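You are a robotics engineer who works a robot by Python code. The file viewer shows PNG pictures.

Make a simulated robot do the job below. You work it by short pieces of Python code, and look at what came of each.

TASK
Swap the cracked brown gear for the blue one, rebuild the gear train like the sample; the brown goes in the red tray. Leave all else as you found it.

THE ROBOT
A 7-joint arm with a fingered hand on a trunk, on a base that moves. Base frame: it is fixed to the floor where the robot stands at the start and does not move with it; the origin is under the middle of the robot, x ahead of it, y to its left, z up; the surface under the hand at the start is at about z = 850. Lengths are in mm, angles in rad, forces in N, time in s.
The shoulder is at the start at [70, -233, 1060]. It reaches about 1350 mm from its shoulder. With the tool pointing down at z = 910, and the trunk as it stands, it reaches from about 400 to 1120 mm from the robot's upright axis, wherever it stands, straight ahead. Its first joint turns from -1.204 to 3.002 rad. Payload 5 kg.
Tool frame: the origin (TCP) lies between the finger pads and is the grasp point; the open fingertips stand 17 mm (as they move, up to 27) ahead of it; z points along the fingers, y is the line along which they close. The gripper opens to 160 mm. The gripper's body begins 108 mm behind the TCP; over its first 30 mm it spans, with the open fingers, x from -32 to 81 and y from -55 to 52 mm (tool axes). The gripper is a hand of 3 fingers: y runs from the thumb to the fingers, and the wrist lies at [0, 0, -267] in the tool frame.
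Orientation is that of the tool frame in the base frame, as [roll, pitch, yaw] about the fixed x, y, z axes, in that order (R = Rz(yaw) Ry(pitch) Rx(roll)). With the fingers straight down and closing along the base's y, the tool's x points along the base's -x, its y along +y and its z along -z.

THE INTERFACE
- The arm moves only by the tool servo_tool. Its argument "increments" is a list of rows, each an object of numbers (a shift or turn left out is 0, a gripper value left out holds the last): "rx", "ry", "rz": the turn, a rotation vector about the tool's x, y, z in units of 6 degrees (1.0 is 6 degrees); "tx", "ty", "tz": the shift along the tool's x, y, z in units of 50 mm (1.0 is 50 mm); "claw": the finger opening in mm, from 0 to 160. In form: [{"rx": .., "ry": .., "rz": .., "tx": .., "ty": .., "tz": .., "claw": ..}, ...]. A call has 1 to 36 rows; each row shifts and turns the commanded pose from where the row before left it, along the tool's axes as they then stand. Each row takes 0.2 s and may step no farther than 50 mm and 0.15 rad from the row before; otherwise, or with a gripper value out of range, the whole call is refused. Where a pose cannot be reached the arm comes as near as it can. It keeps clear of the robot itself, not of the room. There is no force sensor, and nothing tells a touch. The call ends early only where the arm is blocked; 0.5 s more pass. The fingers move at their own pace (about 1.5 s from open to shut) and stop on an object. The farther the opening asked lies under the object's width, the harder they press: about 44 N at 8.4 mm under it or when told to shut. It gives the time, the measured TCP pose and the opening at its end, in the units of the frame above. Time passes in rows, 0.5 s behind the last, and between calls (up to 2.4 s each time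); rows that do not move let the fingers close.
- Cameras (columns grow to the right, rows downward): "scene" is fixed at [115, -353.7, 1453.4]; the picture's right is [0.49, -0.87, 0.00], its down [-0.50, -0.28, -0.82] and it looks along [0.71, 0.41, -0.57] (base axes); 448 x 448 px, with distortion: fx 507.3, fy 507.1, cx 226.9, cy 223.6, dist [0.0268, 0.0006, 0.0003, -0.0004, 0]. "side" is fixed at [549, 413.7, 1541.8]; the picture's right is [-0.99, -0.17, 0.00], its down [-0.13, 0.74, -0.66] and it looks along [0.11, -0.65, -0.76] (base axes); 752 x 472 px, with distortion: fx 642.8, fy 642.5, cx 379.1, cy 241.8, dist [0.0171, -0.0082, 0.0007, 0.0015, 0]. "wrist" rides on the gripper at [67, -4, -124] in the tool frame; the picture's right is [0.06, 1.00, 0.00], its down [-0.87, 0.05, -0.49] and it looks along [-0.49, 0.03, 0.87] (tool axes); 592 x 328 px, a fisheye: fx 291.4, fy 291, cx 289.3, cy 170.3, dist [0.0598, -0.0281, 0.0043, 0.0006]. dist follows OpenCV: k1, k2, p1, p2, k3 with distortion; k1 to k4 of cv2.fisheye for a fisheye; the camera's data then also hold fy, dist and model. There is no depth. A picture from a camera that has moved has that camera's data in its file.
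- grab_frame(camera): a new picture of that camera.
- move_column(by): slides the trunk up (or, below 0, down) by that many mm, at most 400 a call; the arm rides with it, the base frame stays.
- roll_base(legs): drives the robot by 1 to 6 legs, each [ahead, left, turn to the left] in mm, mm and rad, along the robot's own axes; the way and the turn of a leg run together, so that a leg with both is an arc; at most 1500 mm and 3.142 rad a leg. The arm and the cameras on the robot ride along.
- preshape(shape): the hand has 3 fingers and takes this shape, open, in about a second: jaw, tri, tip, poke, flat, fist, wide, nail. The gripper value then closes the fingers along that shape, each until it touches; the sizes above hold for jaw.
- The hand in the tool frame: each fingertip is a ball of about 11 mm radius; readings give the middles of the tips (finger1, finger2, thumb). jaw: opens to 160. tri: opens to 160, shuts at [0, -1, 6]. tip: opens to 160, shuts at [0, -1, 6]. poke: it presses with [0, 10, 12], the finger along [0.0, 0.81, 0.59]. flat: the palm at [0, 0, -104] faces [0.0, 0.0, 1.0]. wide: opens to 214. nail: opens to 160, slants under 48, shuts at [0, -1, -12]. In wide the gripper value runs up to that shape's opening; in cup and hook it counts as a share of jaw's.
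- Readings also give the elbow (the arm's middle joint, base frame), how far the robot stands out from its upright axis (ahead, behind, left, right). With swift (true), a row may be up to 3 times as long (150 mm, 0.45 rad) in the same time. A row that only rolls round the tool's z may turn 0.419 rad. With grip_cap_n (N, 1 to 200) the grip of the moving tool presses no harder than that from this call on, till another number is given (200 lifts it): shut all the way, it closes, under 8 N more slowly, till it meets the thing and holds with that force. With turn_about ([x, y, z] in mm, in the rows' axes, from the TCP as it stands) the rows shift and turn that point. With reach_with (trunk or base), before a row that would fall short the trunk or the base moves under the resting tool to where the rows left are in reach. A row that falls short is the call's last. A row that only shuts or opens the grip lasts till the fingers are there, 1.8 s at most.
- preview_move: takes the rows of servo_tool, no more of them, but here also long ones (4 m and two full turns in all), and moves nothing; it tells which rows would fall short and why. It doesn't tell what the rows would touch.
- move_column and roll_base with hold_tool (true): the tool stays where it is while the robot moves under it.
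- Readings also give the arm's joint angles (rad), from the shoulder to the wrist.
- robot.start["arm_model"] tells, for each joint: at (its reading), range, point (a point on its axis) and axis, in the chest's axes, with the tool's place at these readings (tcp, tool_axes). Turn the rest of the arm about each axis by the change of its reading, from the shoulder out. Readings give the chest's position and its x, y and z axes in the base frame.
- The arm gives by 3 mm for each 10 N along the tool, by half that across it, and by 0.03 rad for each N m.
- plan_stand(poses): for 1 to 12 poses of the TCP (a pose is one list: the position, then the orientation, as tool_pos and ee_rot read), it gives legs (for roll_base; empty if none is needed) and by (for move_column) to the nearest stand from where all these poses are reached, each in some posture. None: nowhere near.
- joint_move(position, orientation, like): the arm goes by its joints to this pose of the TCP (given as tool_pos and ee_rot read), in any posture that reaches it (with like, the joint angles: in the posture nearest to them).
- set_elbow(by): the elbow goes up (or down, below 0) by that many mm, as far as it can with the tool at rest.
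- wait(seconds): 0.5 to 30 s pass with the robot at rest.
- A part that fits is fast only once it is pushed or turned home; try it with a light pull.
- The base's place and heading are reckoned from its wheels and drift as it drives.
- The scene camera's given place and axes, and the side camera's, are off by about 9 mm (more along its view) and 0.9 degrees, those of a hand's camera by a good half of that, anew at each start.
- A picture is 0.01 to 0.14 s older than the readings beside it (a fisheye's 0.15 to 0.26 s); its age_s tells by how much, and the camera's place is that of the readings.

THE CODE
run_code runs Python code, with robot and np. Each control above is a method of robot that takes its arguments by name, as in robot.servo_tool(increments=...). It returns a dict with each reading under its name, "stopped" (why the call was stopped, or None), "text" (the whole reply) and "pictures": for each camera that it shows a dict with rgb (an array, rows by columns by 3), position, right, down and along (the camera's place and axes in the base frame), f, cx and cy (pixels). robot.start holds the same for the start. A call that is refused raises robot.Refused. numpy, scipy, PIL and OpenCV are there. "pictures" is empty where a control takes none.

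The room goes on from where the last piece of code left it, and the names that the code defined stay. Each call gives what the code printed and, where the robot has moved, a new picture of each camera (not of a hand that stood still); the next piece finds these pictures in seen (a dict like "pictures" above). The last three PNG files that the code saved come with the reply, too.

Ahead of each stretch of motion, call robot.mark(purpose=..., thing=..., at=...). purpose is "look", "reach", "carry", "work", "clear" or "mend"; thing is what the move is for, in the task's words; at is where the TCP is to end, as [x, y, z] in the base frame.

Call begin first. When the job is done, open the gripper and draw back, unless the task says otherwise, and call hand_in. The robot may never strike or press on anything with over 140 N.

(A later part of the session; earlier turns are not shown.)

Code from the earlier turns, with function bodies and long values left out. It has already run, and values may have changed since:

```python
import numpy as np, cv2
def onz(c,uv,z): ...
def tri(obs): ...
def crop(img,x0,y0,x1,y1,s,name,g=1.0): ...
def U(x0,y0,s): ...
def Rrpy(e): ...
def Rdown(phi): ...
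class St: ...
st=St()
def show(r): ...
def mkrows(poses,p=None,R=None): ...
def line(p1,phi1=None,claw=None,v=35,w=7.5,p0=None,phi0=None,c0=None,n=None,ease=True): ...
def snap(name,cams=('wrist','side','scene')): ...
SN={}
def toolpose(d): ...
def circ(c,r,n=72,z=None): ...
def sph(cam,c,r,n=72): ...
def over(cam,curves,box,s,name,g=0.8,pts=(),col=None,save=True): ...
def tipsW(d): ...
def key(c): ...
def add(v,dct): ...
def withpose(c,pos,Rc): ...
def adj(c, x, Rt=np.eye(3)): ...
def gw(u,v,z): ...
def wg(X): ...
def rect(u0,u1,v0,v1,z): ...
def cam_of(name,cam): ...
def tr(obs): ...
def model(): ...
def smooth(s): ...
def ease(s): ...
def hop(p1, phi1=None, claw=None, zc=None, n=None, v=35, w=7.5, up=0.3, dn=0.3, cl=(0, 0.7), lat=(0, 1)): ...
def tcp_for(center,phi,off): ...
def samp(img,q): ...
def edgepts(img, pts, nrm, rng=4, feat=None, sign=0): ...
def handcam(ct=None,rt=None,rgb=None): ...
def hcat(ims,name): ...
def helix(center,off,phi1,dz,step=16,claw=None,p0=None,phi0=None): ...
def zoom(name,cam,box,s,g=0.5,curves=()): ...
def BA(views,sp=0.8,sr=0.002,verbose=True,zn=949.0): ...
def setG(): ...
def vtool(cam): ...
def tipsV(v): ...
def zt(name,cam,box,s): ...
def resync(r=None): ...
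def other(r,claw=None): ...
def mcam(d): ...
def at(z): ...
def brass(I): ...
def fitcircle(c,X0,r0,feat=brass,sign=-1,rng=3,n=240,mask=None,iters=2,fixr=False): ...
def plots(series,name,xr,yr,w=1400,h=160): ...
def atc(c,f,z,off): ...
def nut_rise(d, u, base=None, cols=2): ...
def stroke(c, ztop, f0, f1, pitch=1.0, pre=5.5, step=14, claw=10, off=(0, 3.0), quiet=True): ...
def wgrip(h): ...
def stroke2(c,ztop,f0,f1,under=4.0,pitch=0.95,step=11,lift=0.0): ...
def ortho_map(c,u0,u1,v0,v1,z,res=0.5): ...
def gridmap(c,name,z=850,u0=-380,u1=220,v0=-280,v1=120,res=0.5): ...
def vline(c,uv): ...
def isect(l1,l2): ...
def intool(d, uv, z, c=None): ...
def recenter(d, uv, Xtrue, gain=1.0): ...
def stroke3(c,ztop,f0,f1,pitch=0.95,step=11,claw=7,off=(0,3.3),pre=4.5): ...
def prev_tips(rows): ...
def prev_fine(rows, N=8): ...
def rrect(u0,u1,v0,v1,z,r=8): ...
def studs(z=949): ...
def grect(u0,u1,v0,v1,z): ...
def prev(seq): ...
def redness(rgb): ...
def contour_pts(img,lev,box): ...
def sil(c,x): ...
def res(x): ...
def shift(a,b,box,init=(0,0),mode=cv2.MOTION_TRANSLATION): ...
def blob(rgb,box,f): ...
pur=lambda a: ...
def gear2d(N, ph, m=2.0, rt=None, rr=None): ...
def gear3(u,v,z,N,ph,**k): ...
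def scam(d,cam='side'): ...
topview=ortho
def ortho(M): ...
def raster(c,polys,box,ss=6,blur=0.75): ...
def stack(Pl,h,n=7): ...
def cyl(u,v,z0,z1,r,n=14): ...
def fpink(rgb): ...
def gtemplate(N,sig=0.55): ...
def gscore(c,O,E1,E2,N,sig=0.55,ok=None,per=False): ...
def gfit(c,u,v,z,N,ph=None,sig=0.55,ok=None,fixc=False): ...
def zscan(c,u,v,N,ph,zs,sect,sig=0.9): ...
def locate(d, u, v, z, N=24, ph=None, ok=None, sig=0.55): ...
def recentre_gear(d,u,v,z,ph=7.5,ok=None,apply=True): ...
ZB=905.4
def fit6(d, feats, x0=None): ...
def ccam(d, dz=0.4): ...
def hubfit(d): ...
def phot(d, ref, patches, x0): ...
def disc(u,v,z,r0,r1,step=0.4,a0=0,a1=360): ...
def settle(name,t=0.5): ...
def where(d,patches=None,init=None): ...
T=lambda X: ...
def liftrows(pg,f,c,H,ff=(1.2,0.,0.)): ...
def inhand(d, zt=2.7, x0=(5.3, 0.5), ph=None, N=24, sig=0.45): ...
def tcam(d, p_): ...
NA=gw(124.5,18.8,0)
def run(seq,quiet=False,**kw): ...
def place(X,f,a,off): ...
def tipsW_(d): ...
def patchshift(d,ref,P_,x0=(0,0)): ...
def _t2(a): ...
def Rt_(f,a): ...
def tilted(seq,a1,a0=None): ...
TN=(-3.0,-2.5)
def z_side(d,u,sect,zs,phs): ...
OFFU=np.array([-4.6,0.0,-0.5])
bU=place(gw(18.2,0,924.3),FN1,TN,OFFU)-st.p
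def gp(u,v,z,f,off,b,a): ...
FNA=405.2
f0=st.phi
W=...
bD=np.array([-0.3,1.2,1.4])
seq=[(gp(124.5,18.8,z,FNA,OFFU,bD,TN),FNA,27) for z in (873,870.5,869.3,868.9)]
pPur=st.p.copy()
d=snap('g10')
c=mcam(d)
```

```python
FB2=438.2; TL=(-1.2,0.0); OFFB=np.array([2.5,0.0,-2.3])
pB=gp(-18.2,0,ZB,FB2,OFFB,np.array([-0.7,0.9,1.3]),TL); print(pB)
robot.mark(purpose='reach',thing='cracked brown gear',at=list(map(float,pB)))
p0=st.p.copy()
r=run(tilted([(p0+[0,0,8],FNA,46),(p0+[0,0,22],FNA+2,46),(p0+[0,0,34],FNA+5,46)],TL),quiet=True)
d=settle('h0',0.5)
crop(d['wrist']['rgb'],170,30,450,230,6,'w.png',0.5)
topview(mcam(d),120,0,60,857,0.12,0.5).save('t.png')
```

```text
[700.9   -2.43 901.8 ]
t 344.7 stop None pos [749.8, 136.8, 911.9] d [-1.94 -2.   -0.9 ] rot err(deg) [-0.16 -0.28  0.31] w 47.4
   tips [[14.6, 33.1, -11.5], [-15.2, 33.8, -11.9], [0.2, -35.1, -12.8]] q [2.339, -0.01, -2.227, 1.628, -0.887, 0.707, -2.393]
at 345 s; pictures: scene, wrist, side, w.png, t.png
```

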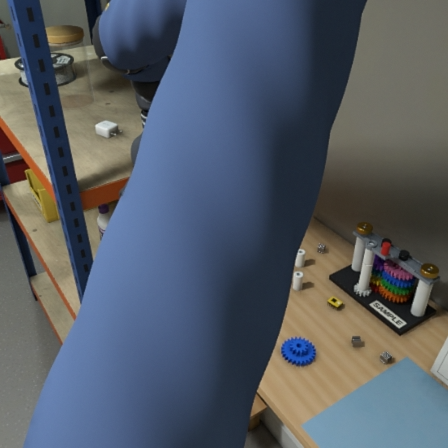

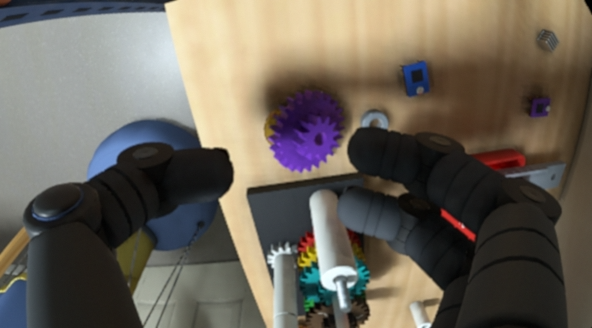

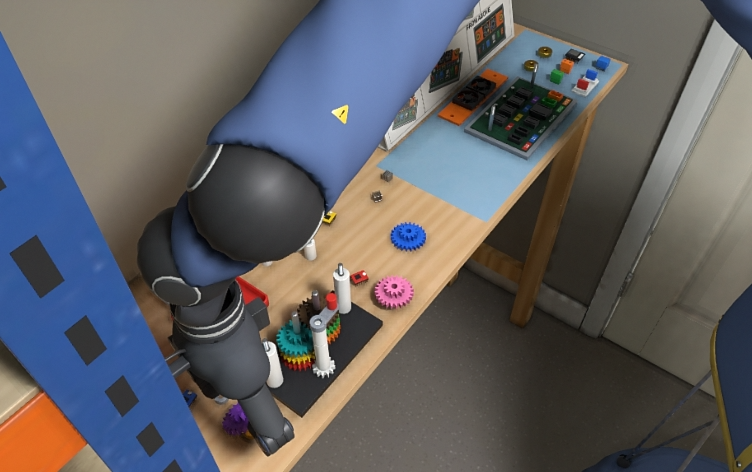

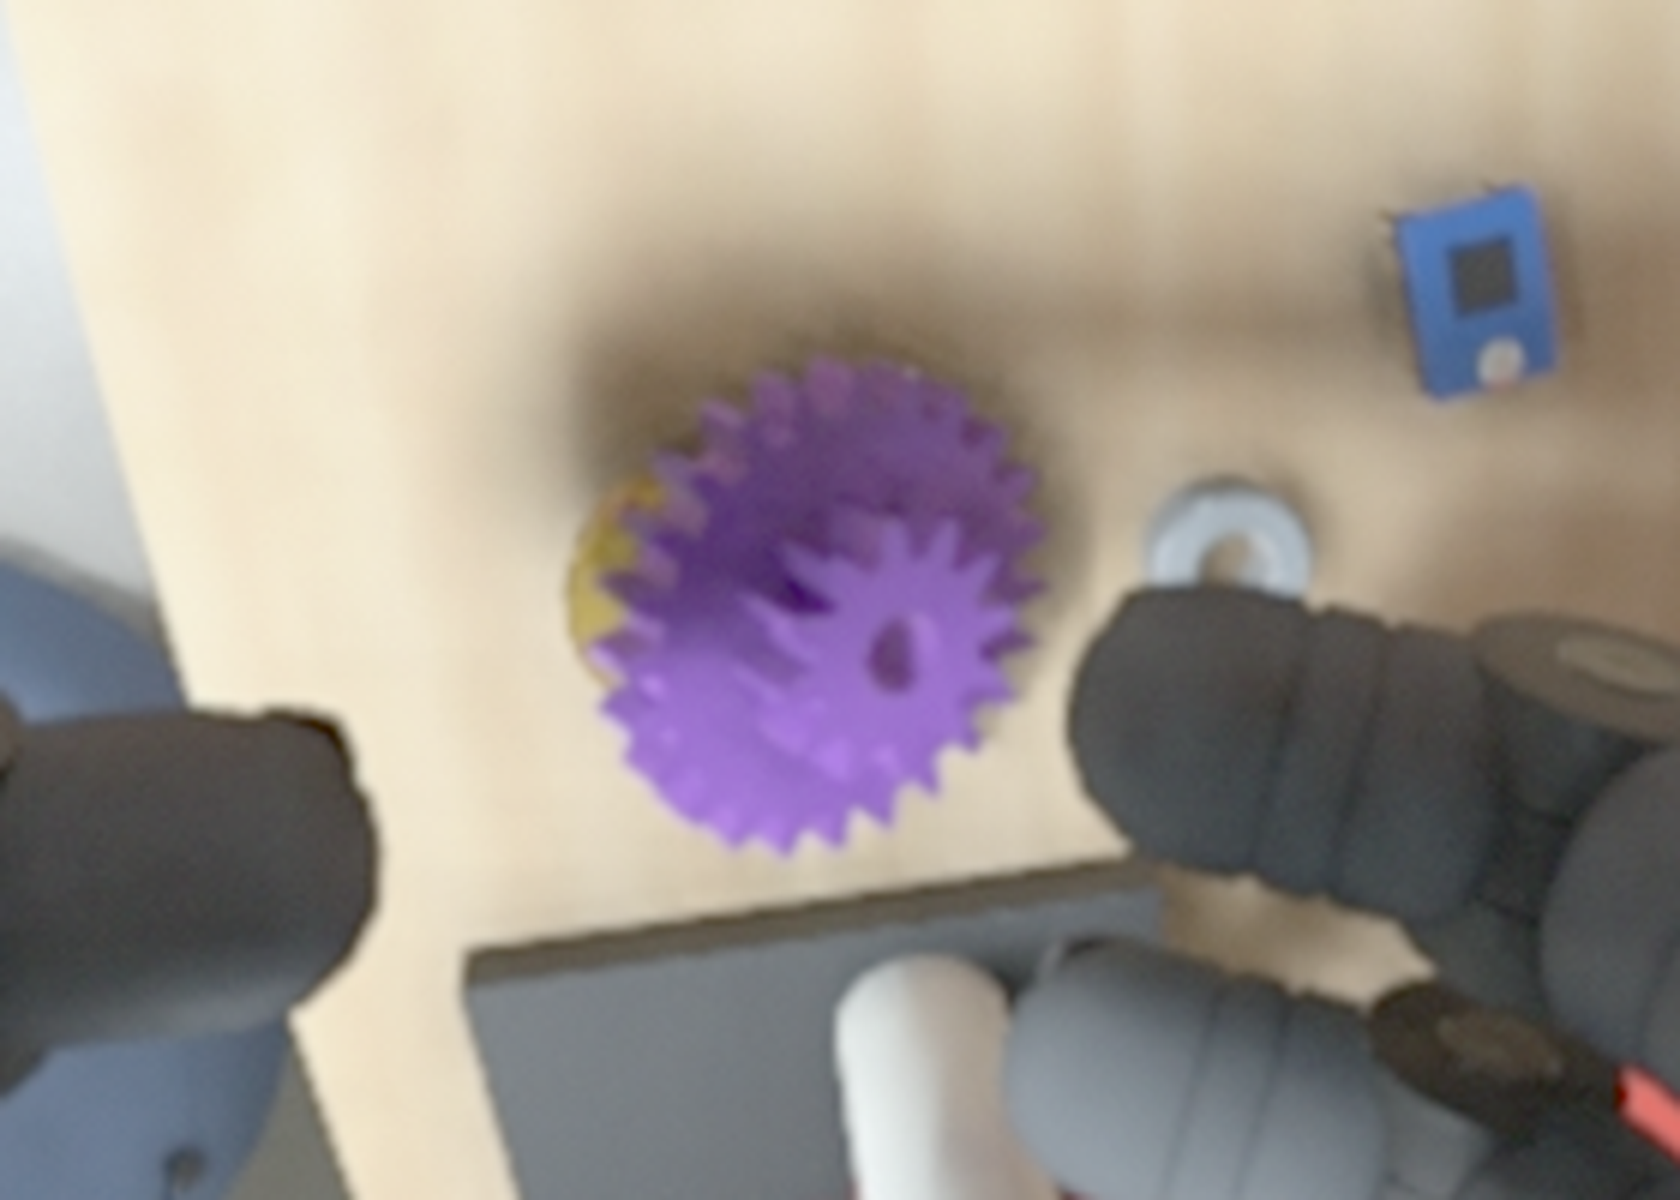

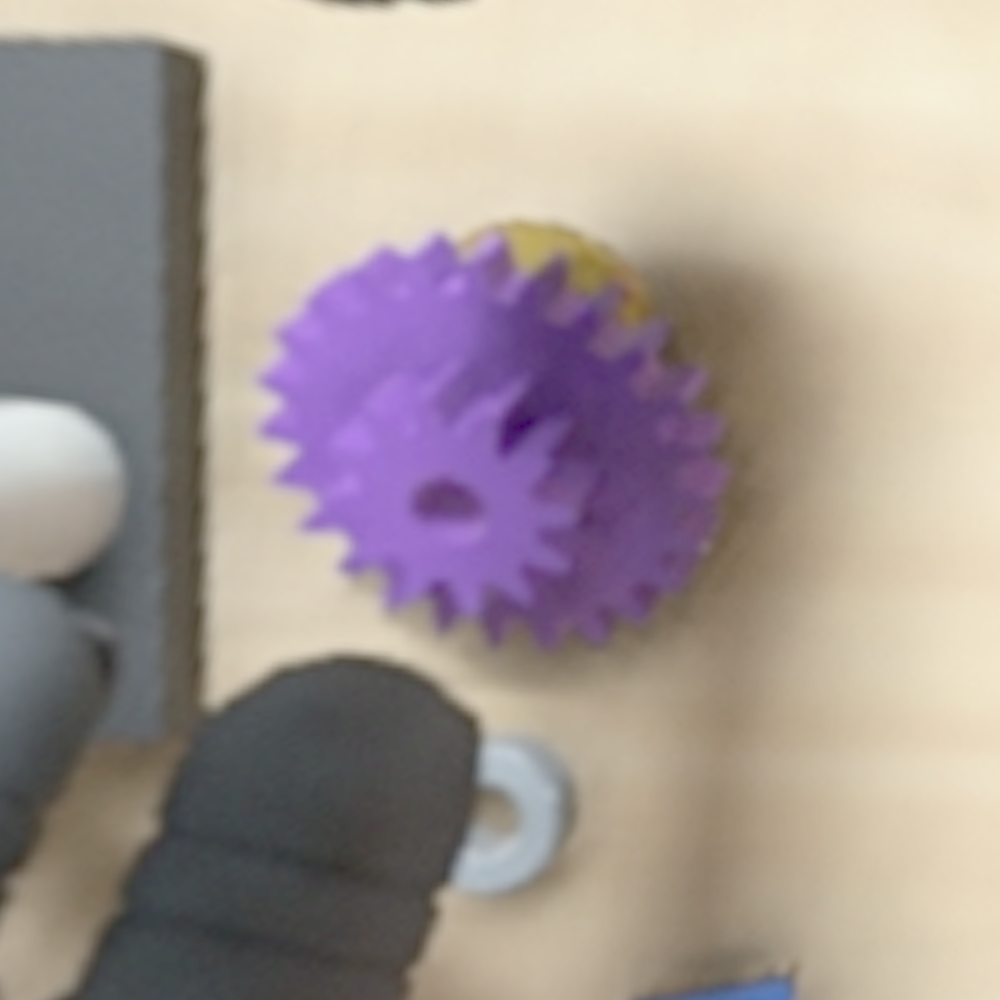

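```python
p0=st.p.copy(); f0=st.phi
pH=np.r_[pB[:2],984.]
seq=[(p0+[0,0,16],f0+2,46),(p0+[0,0,38]+(pH-p0)*[.03,.03,0],f0+5,46)]
for k,z in ((.12,969),(.28,980),(.48,984),(.68,984),(.85,984),(.96,982),(1,975),(1,962),(1,950),(1,944)):
    p=p0+(pH-p0)*k; p[2]=z; seq.append((p,f0+5+(FB2-f0-5)*min(1,k/0.96),46))
print(prev(seq[:12]))
r=run(seq)
d=settle('h1',0.5)
print('brown',locate(d,-18.2,0,ZB,24)[:3]); print('teal',locate(d,18.2,0,897.9,24)[:3])
print(np.round(wg(tipsW_(d)),1))
crop(d['wrist']['rgb'],150,10,450,240,5,'w.png',0.6)
crop(d['side']['rgb'],180,300,380,470,6,'s.png',0.7)
```

```text
every row is in reach
fingertips at the last pose, as now bent (base frame): [[735.0, 5.0, 956.0], [730.0, -25.0, 956.0], [665.0, 4.0, 957.0]]
t 347.5 stop None pos [699.5, -4.8, 943.8] d [-1.44 -2.4  -0.2 ] rot err(deg) [-0.23 -0.28  0.02] w 47.4
   tips [[14.6, 33.1, -11.5], [-15.2, 33.8, -11.9], [0.2, -35.1, -12.8]] q [2.512, 0.187, -2.349, 1.904, -0.777, 0.679, -2.875]
t 348.0 stop None pos [699.6, -4.6, 944.1] d [-1.34 -2.2   0.1 ] rot err(deg) [-0.23 -0.28 -0.09] w 47.4
   tips [[14.6, 33.1, -11.5], [-15.2, 33.8, -11.9], [0.2, -35.1, -12.8]] q [2.512, 0.187, -2.349, 1.904, -0.777, 0.679, -2.875]
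brown (array([-17.37,   0.64,  10.84]), np.float64(0.351), array([ 3.41, -0.65, 39.17]))
teal (array([19.18,  0.25,  4.47]), np.float64(0.494), array([38.63,  8.96, 46.88]))
[[ -1.  -29.5 956.4]
 [-29.7 -37.8 956.9]
 [-32.5  32.8 956. ]]
at 348 s; pictures: scene, wrist, side, w.png, s.png
```

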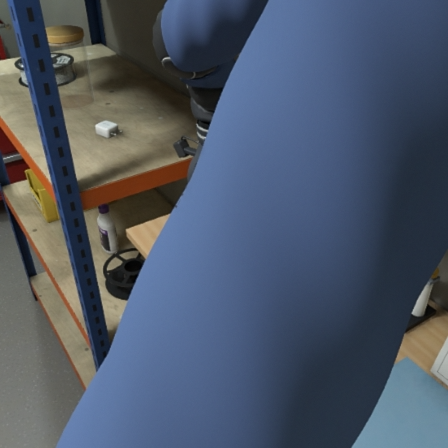

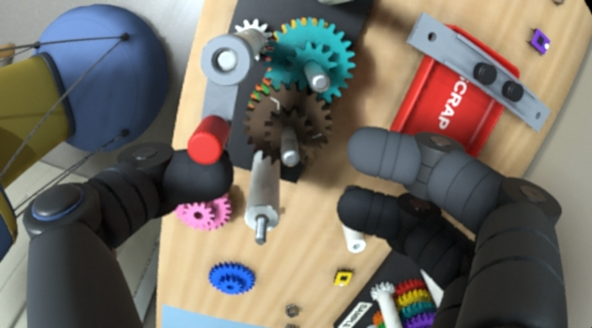

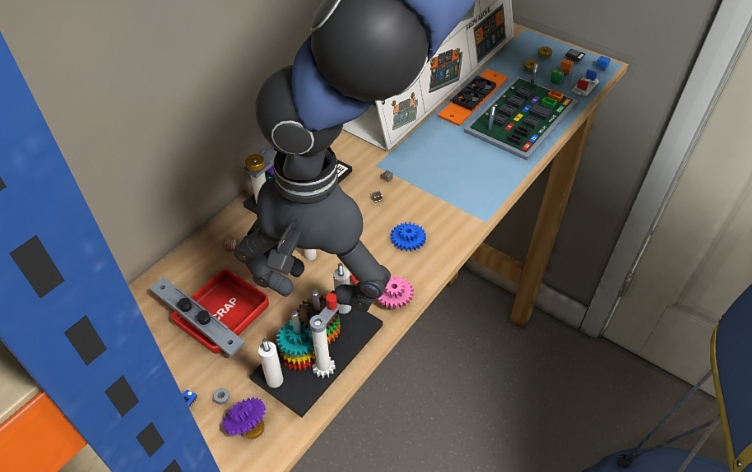

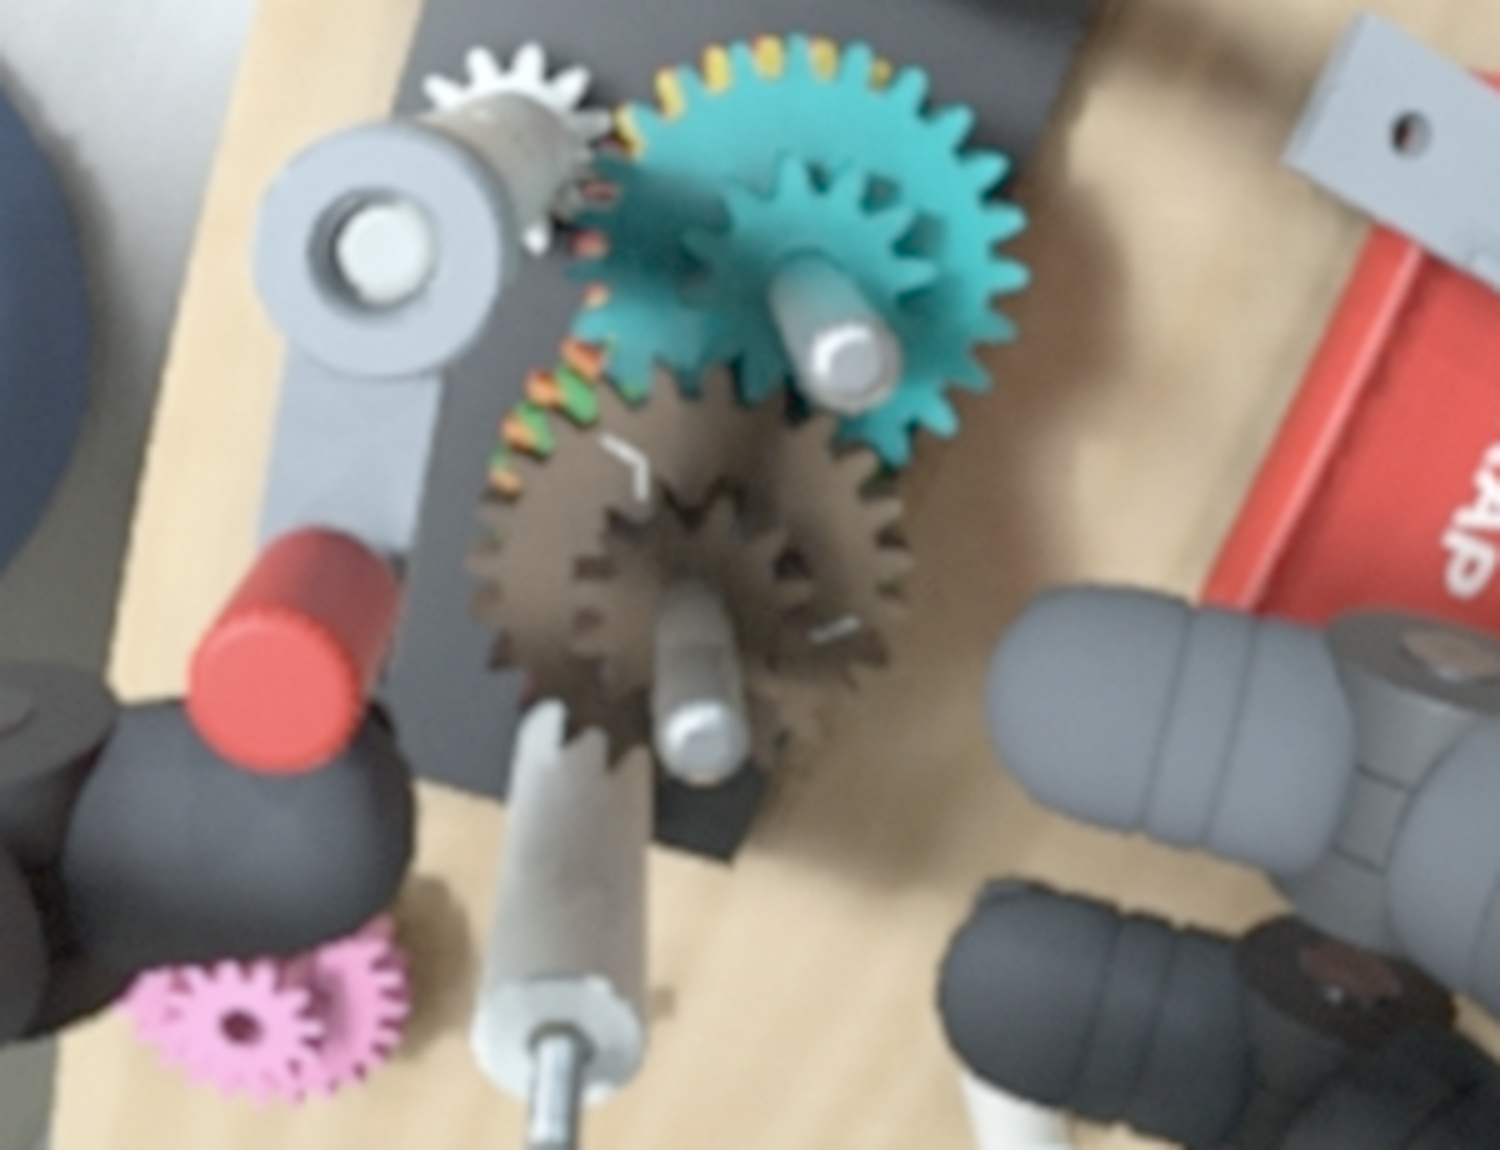

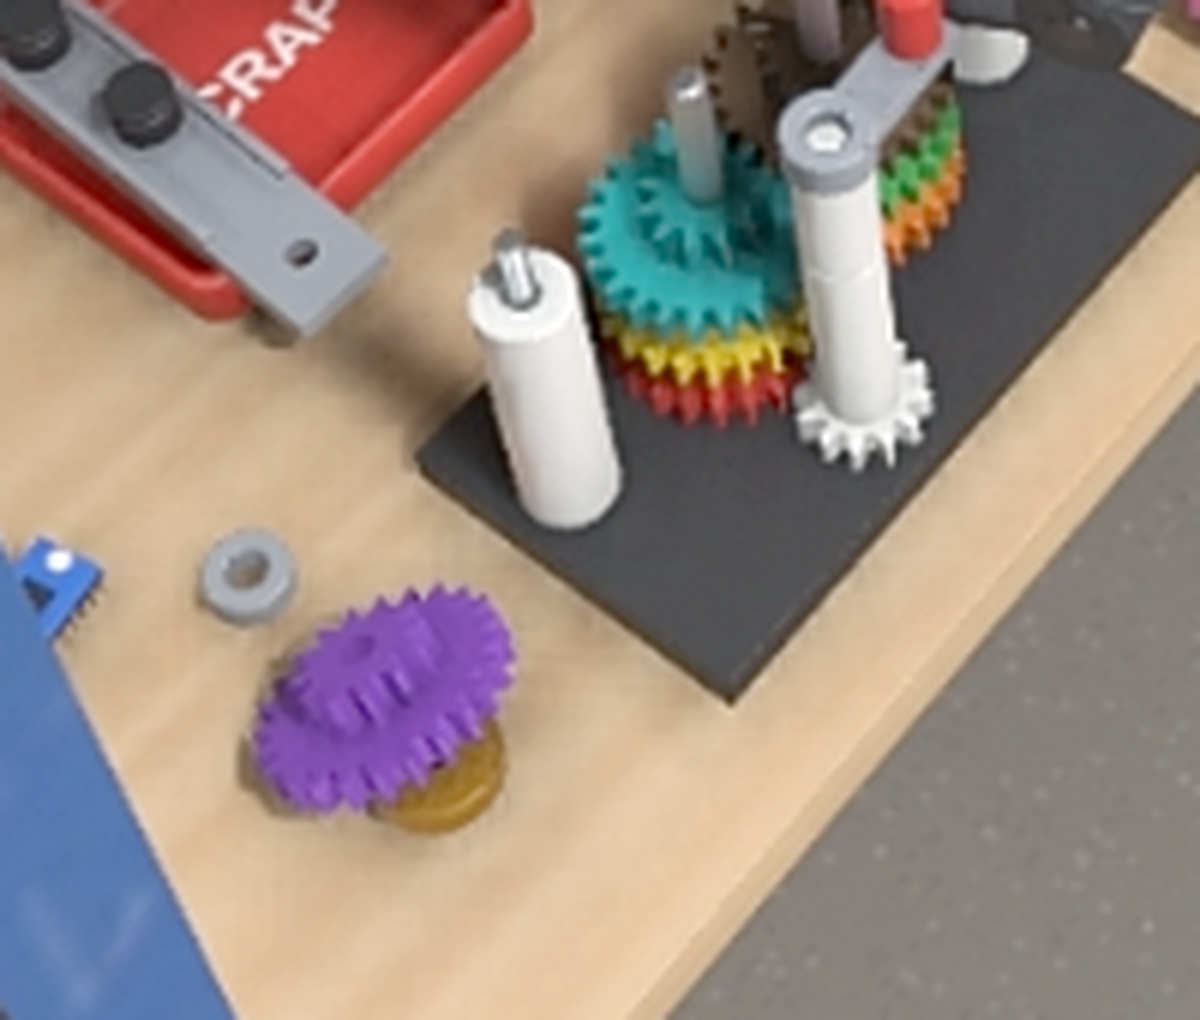

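```python
def hand_true(d,feats):
    # true (virtual) tool position from gears at known places
    c=mcam(d); es=[]; ws=[]
    for (u,v,z,ph) in feats:
        x,s_=gfit(c,u,v,z,24,ph); es.append(gw(u,v,0)-gw(x[0],x[1],0)); ws.append(s_**2)
    return vtool(c)[0]+np.average(es,0,ws)
pv=hand_true(SN['h1'],[(-18.2,0,ZB,10.8),(18.2,0,897.9,4.5)]); bB=pv-st.p; print(bB)
bB[2]=1.35
pB=gp(-18.2,0,ZB,FB2,OFFB,bB,TL); print(pB)
r=run(line(pB,FB2,45,n=6))
d=settle('h2',0.5)
print('brown',locate(d,-18.2,0,ZB,24,10.8)[:3],inhand(d,-1,(2.5,0)))
print(np.round(wg(tipsW_(d)),1))
crop(d['wrist']['rgb'],170,60,430,240,6,'w.png',0.5)
crop(d['side']['rgb'],240,250,420,400,6,'s.png',0.6)
```

```text
[-1.68  0.17  0.58]
[701.88  -1.71 901.75]
t 349.7 stop None pos [700.2, -4.9, 902.6] d [-1.64 -3.2   0.8 ] rot err(deg) [-0.23 -0.28 -0.09] w 43.4
   tips [[14.6, 33.1, -11.5], [-14.7, 32.7, -11.6], [0.3, -33.3, -14.4]] q [2.464, 0.178, -2.367, 1.923, -0.75, 0.613, -2.854]
t 350.2 stop None pos [700.4, -4.6, 902.4] d [-1.44 -2.9   0.6 ] rot err(deg) [-0.23 -0.28 -0.09] w 47.5
   tips [[14.6, 33.1, -11.5], [-14.7, 32.7, -11.6], [-0.6, -34.6, -12.9]] q [2.464, 0.178, -2.365, 1.923, -0.75, 0.613, -2.854]
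brown (array([-18.28,  -0.26,  11.99]), np.float64(0.379), array([ 2.67, -0.  , -2.43])) (array([ 1.17, -0.11,  0.34,  2.45]), np.float64(0.387))
[[ -0.7 -30.2 914.7]
 [-29.1 -37.3 914.9]
 [-32.8  31.4 914.4]]
at 350 s; pictures: scene, wrist, side, w.png, s.png
```

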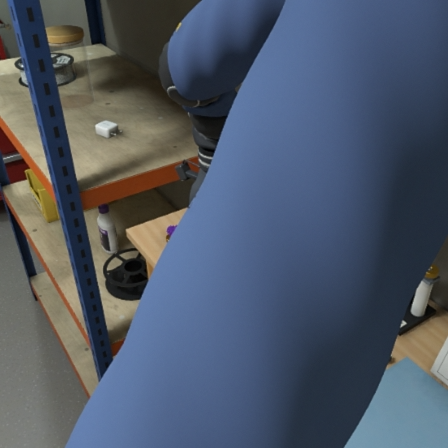

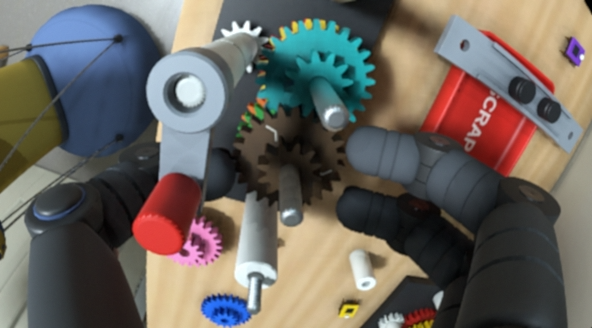

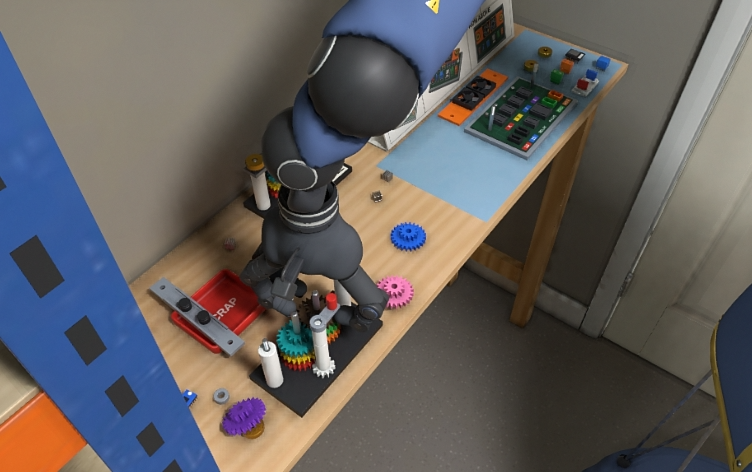

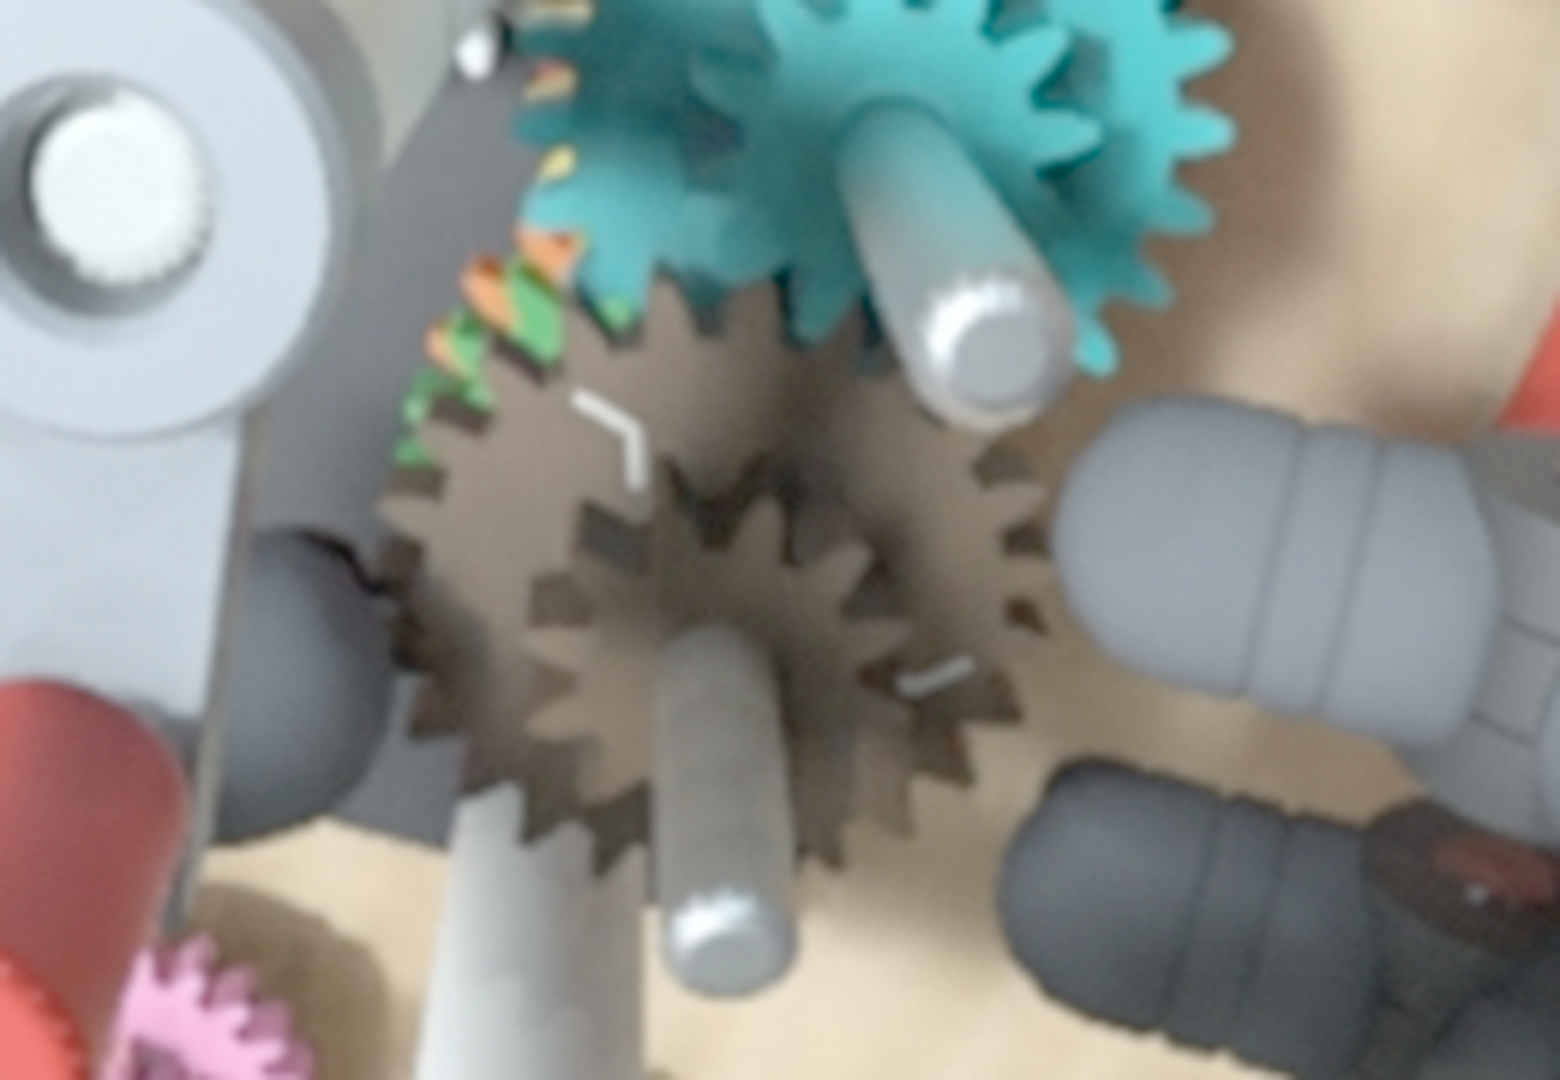

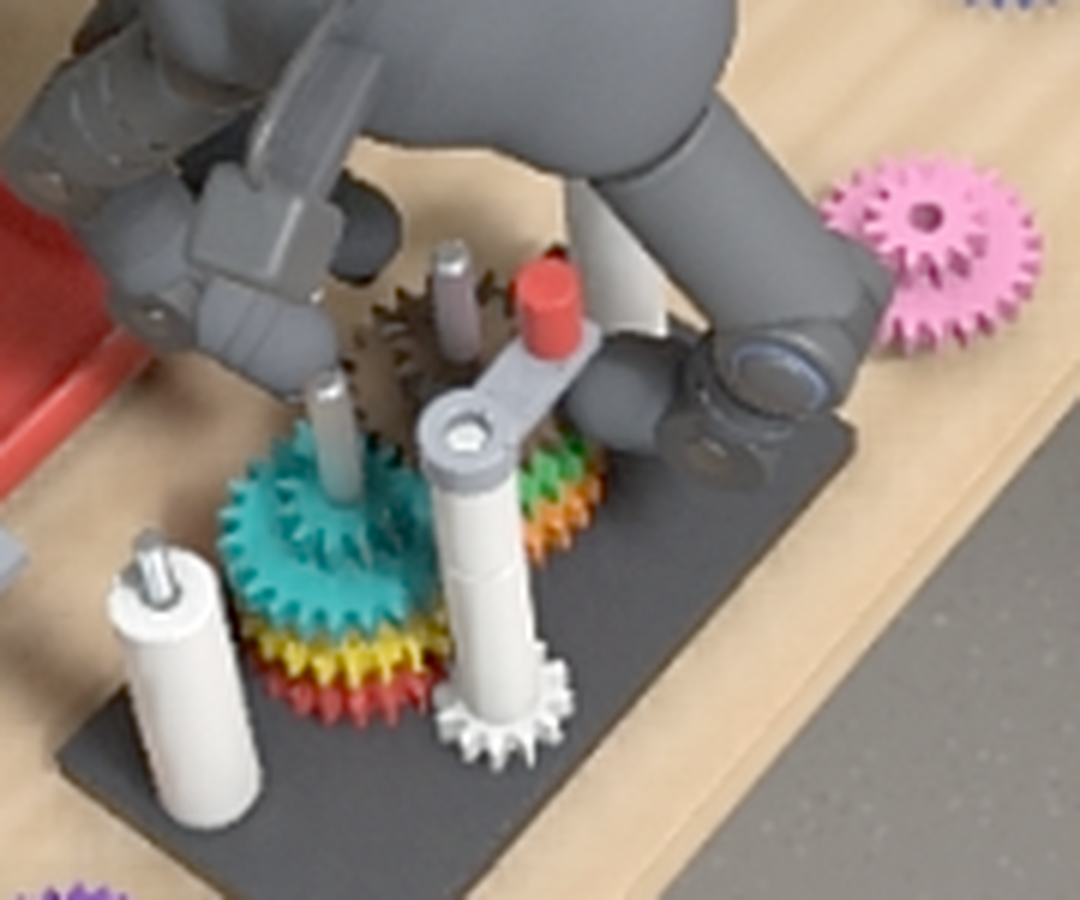

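```python
pg=st.p.copy()
r=run([(pg,FB2,25)],grip_cap_n=5)
d=settle('h3',0.7)
print('brown',locate(d,-18.2,0,ZB,24,10.8)[:3],inhand(d,-1,(2.5,0)))
print(np.round(wg(tipsW_(d)),1))
crop(d['wrist']['rgb'],170,60,430,240,6,'w.png',0.5)
```

```text
t 351.2 stop None pos [699.4, -3.8, 902.9] d [-2.44 -2.1   1.1 ] rot err(deg) [-0.23 -0.28  0.02] w 37.7
   tips [[14.6, 30.5, -11.8], [-15.2, 27.5, -11.4], [-0.4, -33.0, -11.9]] q [2.464, 0.178, -2.365, 1.923, -0.75, 0.613, -2.854]
t 351.9 stop None pos [699.3, -3.8, 902.7] d [-2.54 -2.1   0.9 ] rot err(deg) [-0.23 -0.28  0.02] w 37.8
   tips [[14.6, 30.5, -11.8], [-15.2, 27.5, -11.4], [0.4, -33.4, -12.6]] q [2.464, 0.178, -2.365, 1.923, -0.75, 0.613, -2.854]
brown (array([-18.08,  -0.11,  11.58]), np.float64(0.349), array([ 2.66,  0.36, -2.25])) (array([1.13, 0.29, 0.33, 3.02]), np.float64(0.34))
[[ -1.1 -26.3 915.3]
 [-30.6 -31.1 914.9]
 [-31.3  31.8 914.4]]
at 352 s; pictures: scene, wrist, side, w.png
```

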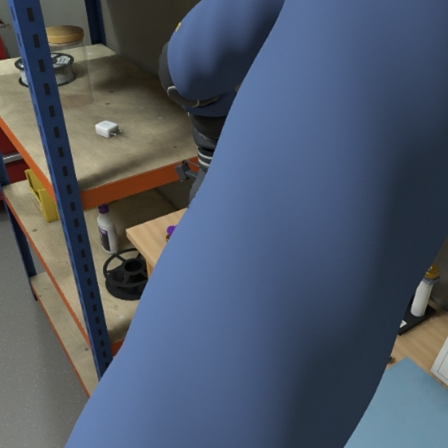

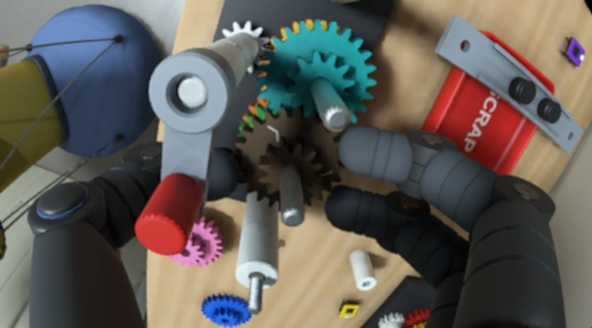

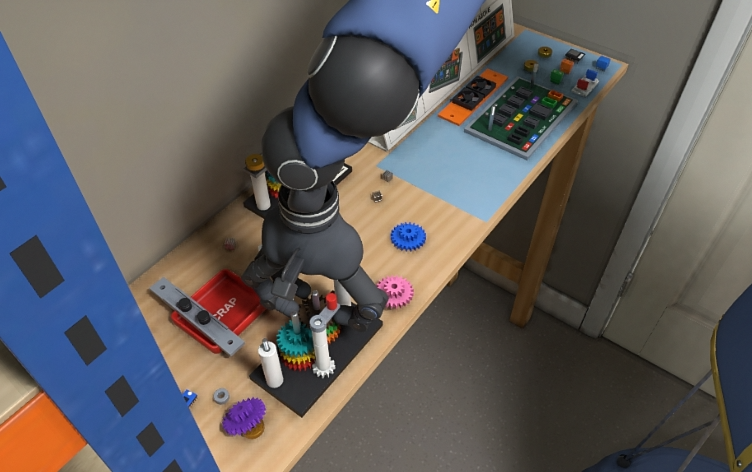

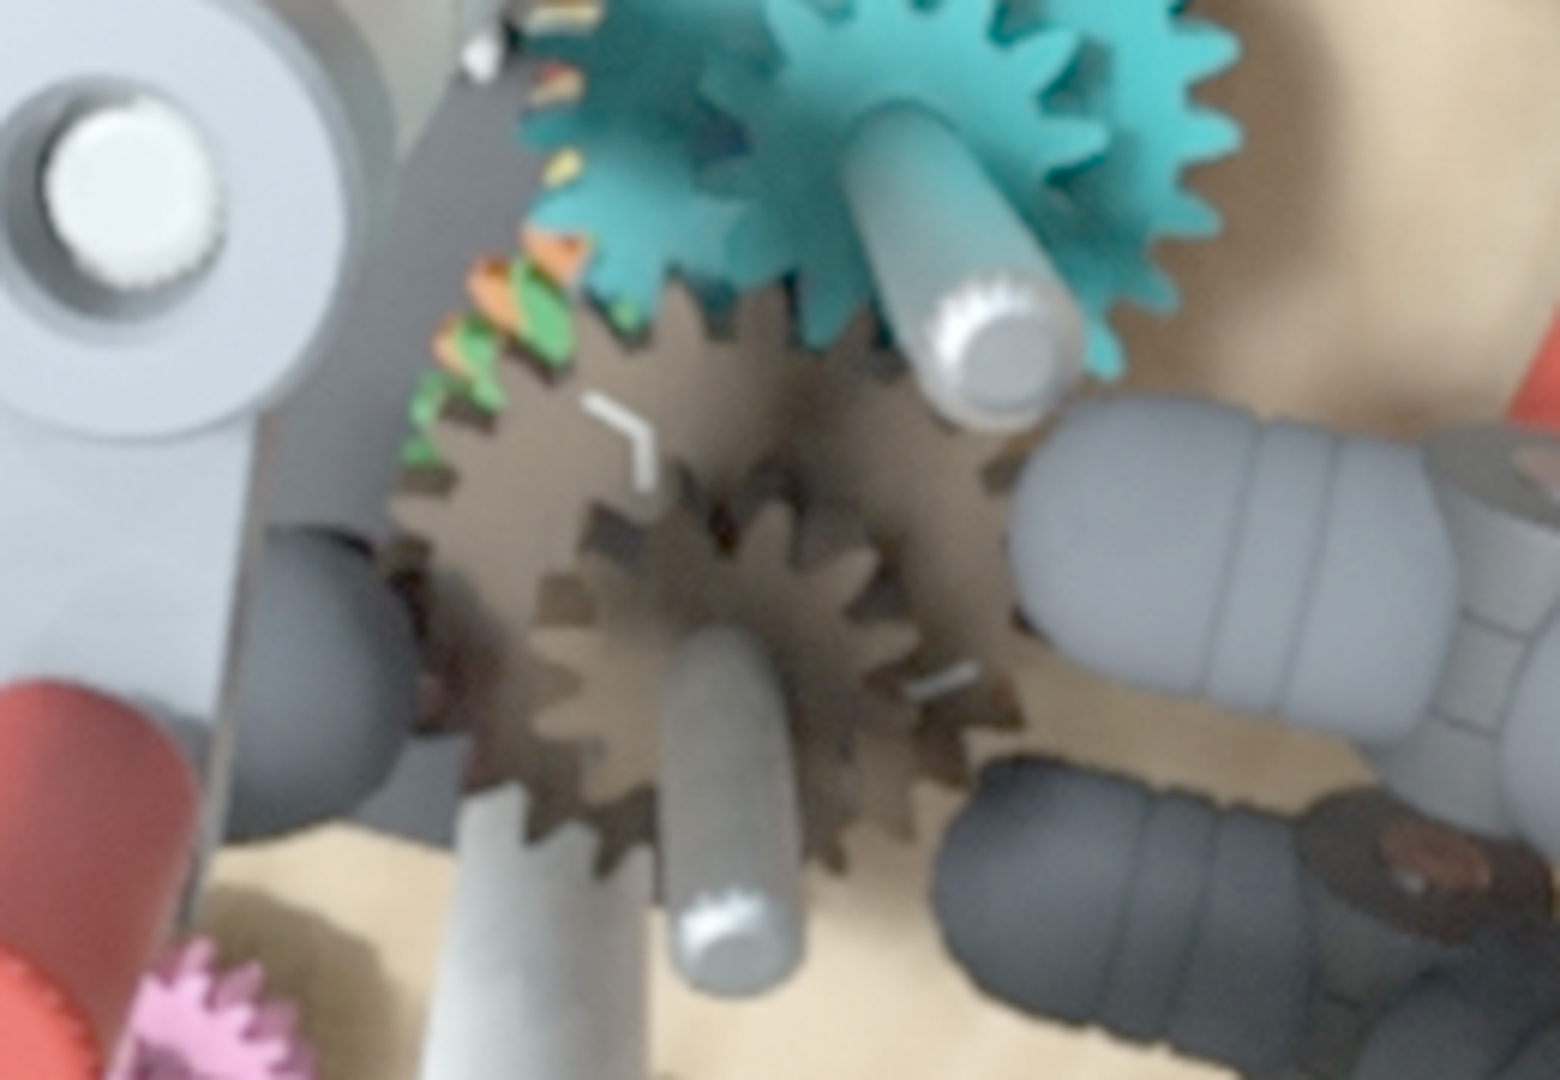

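```python
robot.mark(purpose='carry',thing='cracked brown gear (into the red tray)',at=list(map(float,gw(17,-126,862))))
r=run([(pg+np.array([0.8,0.3,0])*min(1,0.3+z/6)+[0,0,z],FB2,25) for z in (1.5,3.5,7,11)])
d=settle('h4',0.5)
print(inhand(d,0.3,(1.2,0.3),3.0))
for z in (0,5,10): print('brown',z,locate(d,-18.2,0,ZB+z,24,11.5)[:3])
print(np.round(wg(tipsW_(d)),1))
crop(d['wrist']['rgb'],170,60,430,240,6,'w.png',0.5)
hcat([topview(mcam(SN['h1']),30,-125,70,z,0.15,0.7) for z in (865.5,)]+[topview(scam(SN['h2']),30,-125,70,865.5,0.15,0.7)],'t.png')
```

```text
t 353.0 stop None pos [700.6, -3.8, 912.1] d [-2.04 -2.4  -0.7 ] rot err(deg) [-0.2  -0.4   0.08] w 37.1
   tips [[14.4, 29.4, -11.6], [-14.3, 27.6, -11.5], [-0.2, -32.9, -12.1]] q [2.475, 0.18, -2.361, 1.918, -0.756, 0.628, -2.861]
t 353.5 stop None pos [700.6, -3.8, 912.1] d [-2.04 -2.4  -0.7 ] rot err(deg) [-0.2  -0.4   0.08] w 37.1
   tips [[14.4, 29.4, -11.6], [-14.3, 27.6, -11.5], [-0.2, -32.9, -12.1]] q [2.475, 0.18, -2.361, 1.918, -0.757, 0.628, -2.861]
(array([ 1.64, -0.41, -0.04,  2.96]), np.float64(0.369))
brown 0 (array([-19.29,  -0.6 ,  11.87]), np.float64(0.264), array([ 1.53, -0.16,  6.47]))
brown 5 (array([-20.03,  -0.53,  11.61]), np.float64(0.39), array([ 0.82, -0.28,  1.46]))
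brown 10 (array([-16.92,   0.3 ,  11.13]), np.float64(0.399), array([ 4.03, -0.14, -3.54]))
[[ -1.  -26.4 924.5]
 [-29.1 -32.1 924.4]
 [-31.3  30.  923.3]]
at 354 s; pictures: scene, wrist, side, w.png, t.png
```

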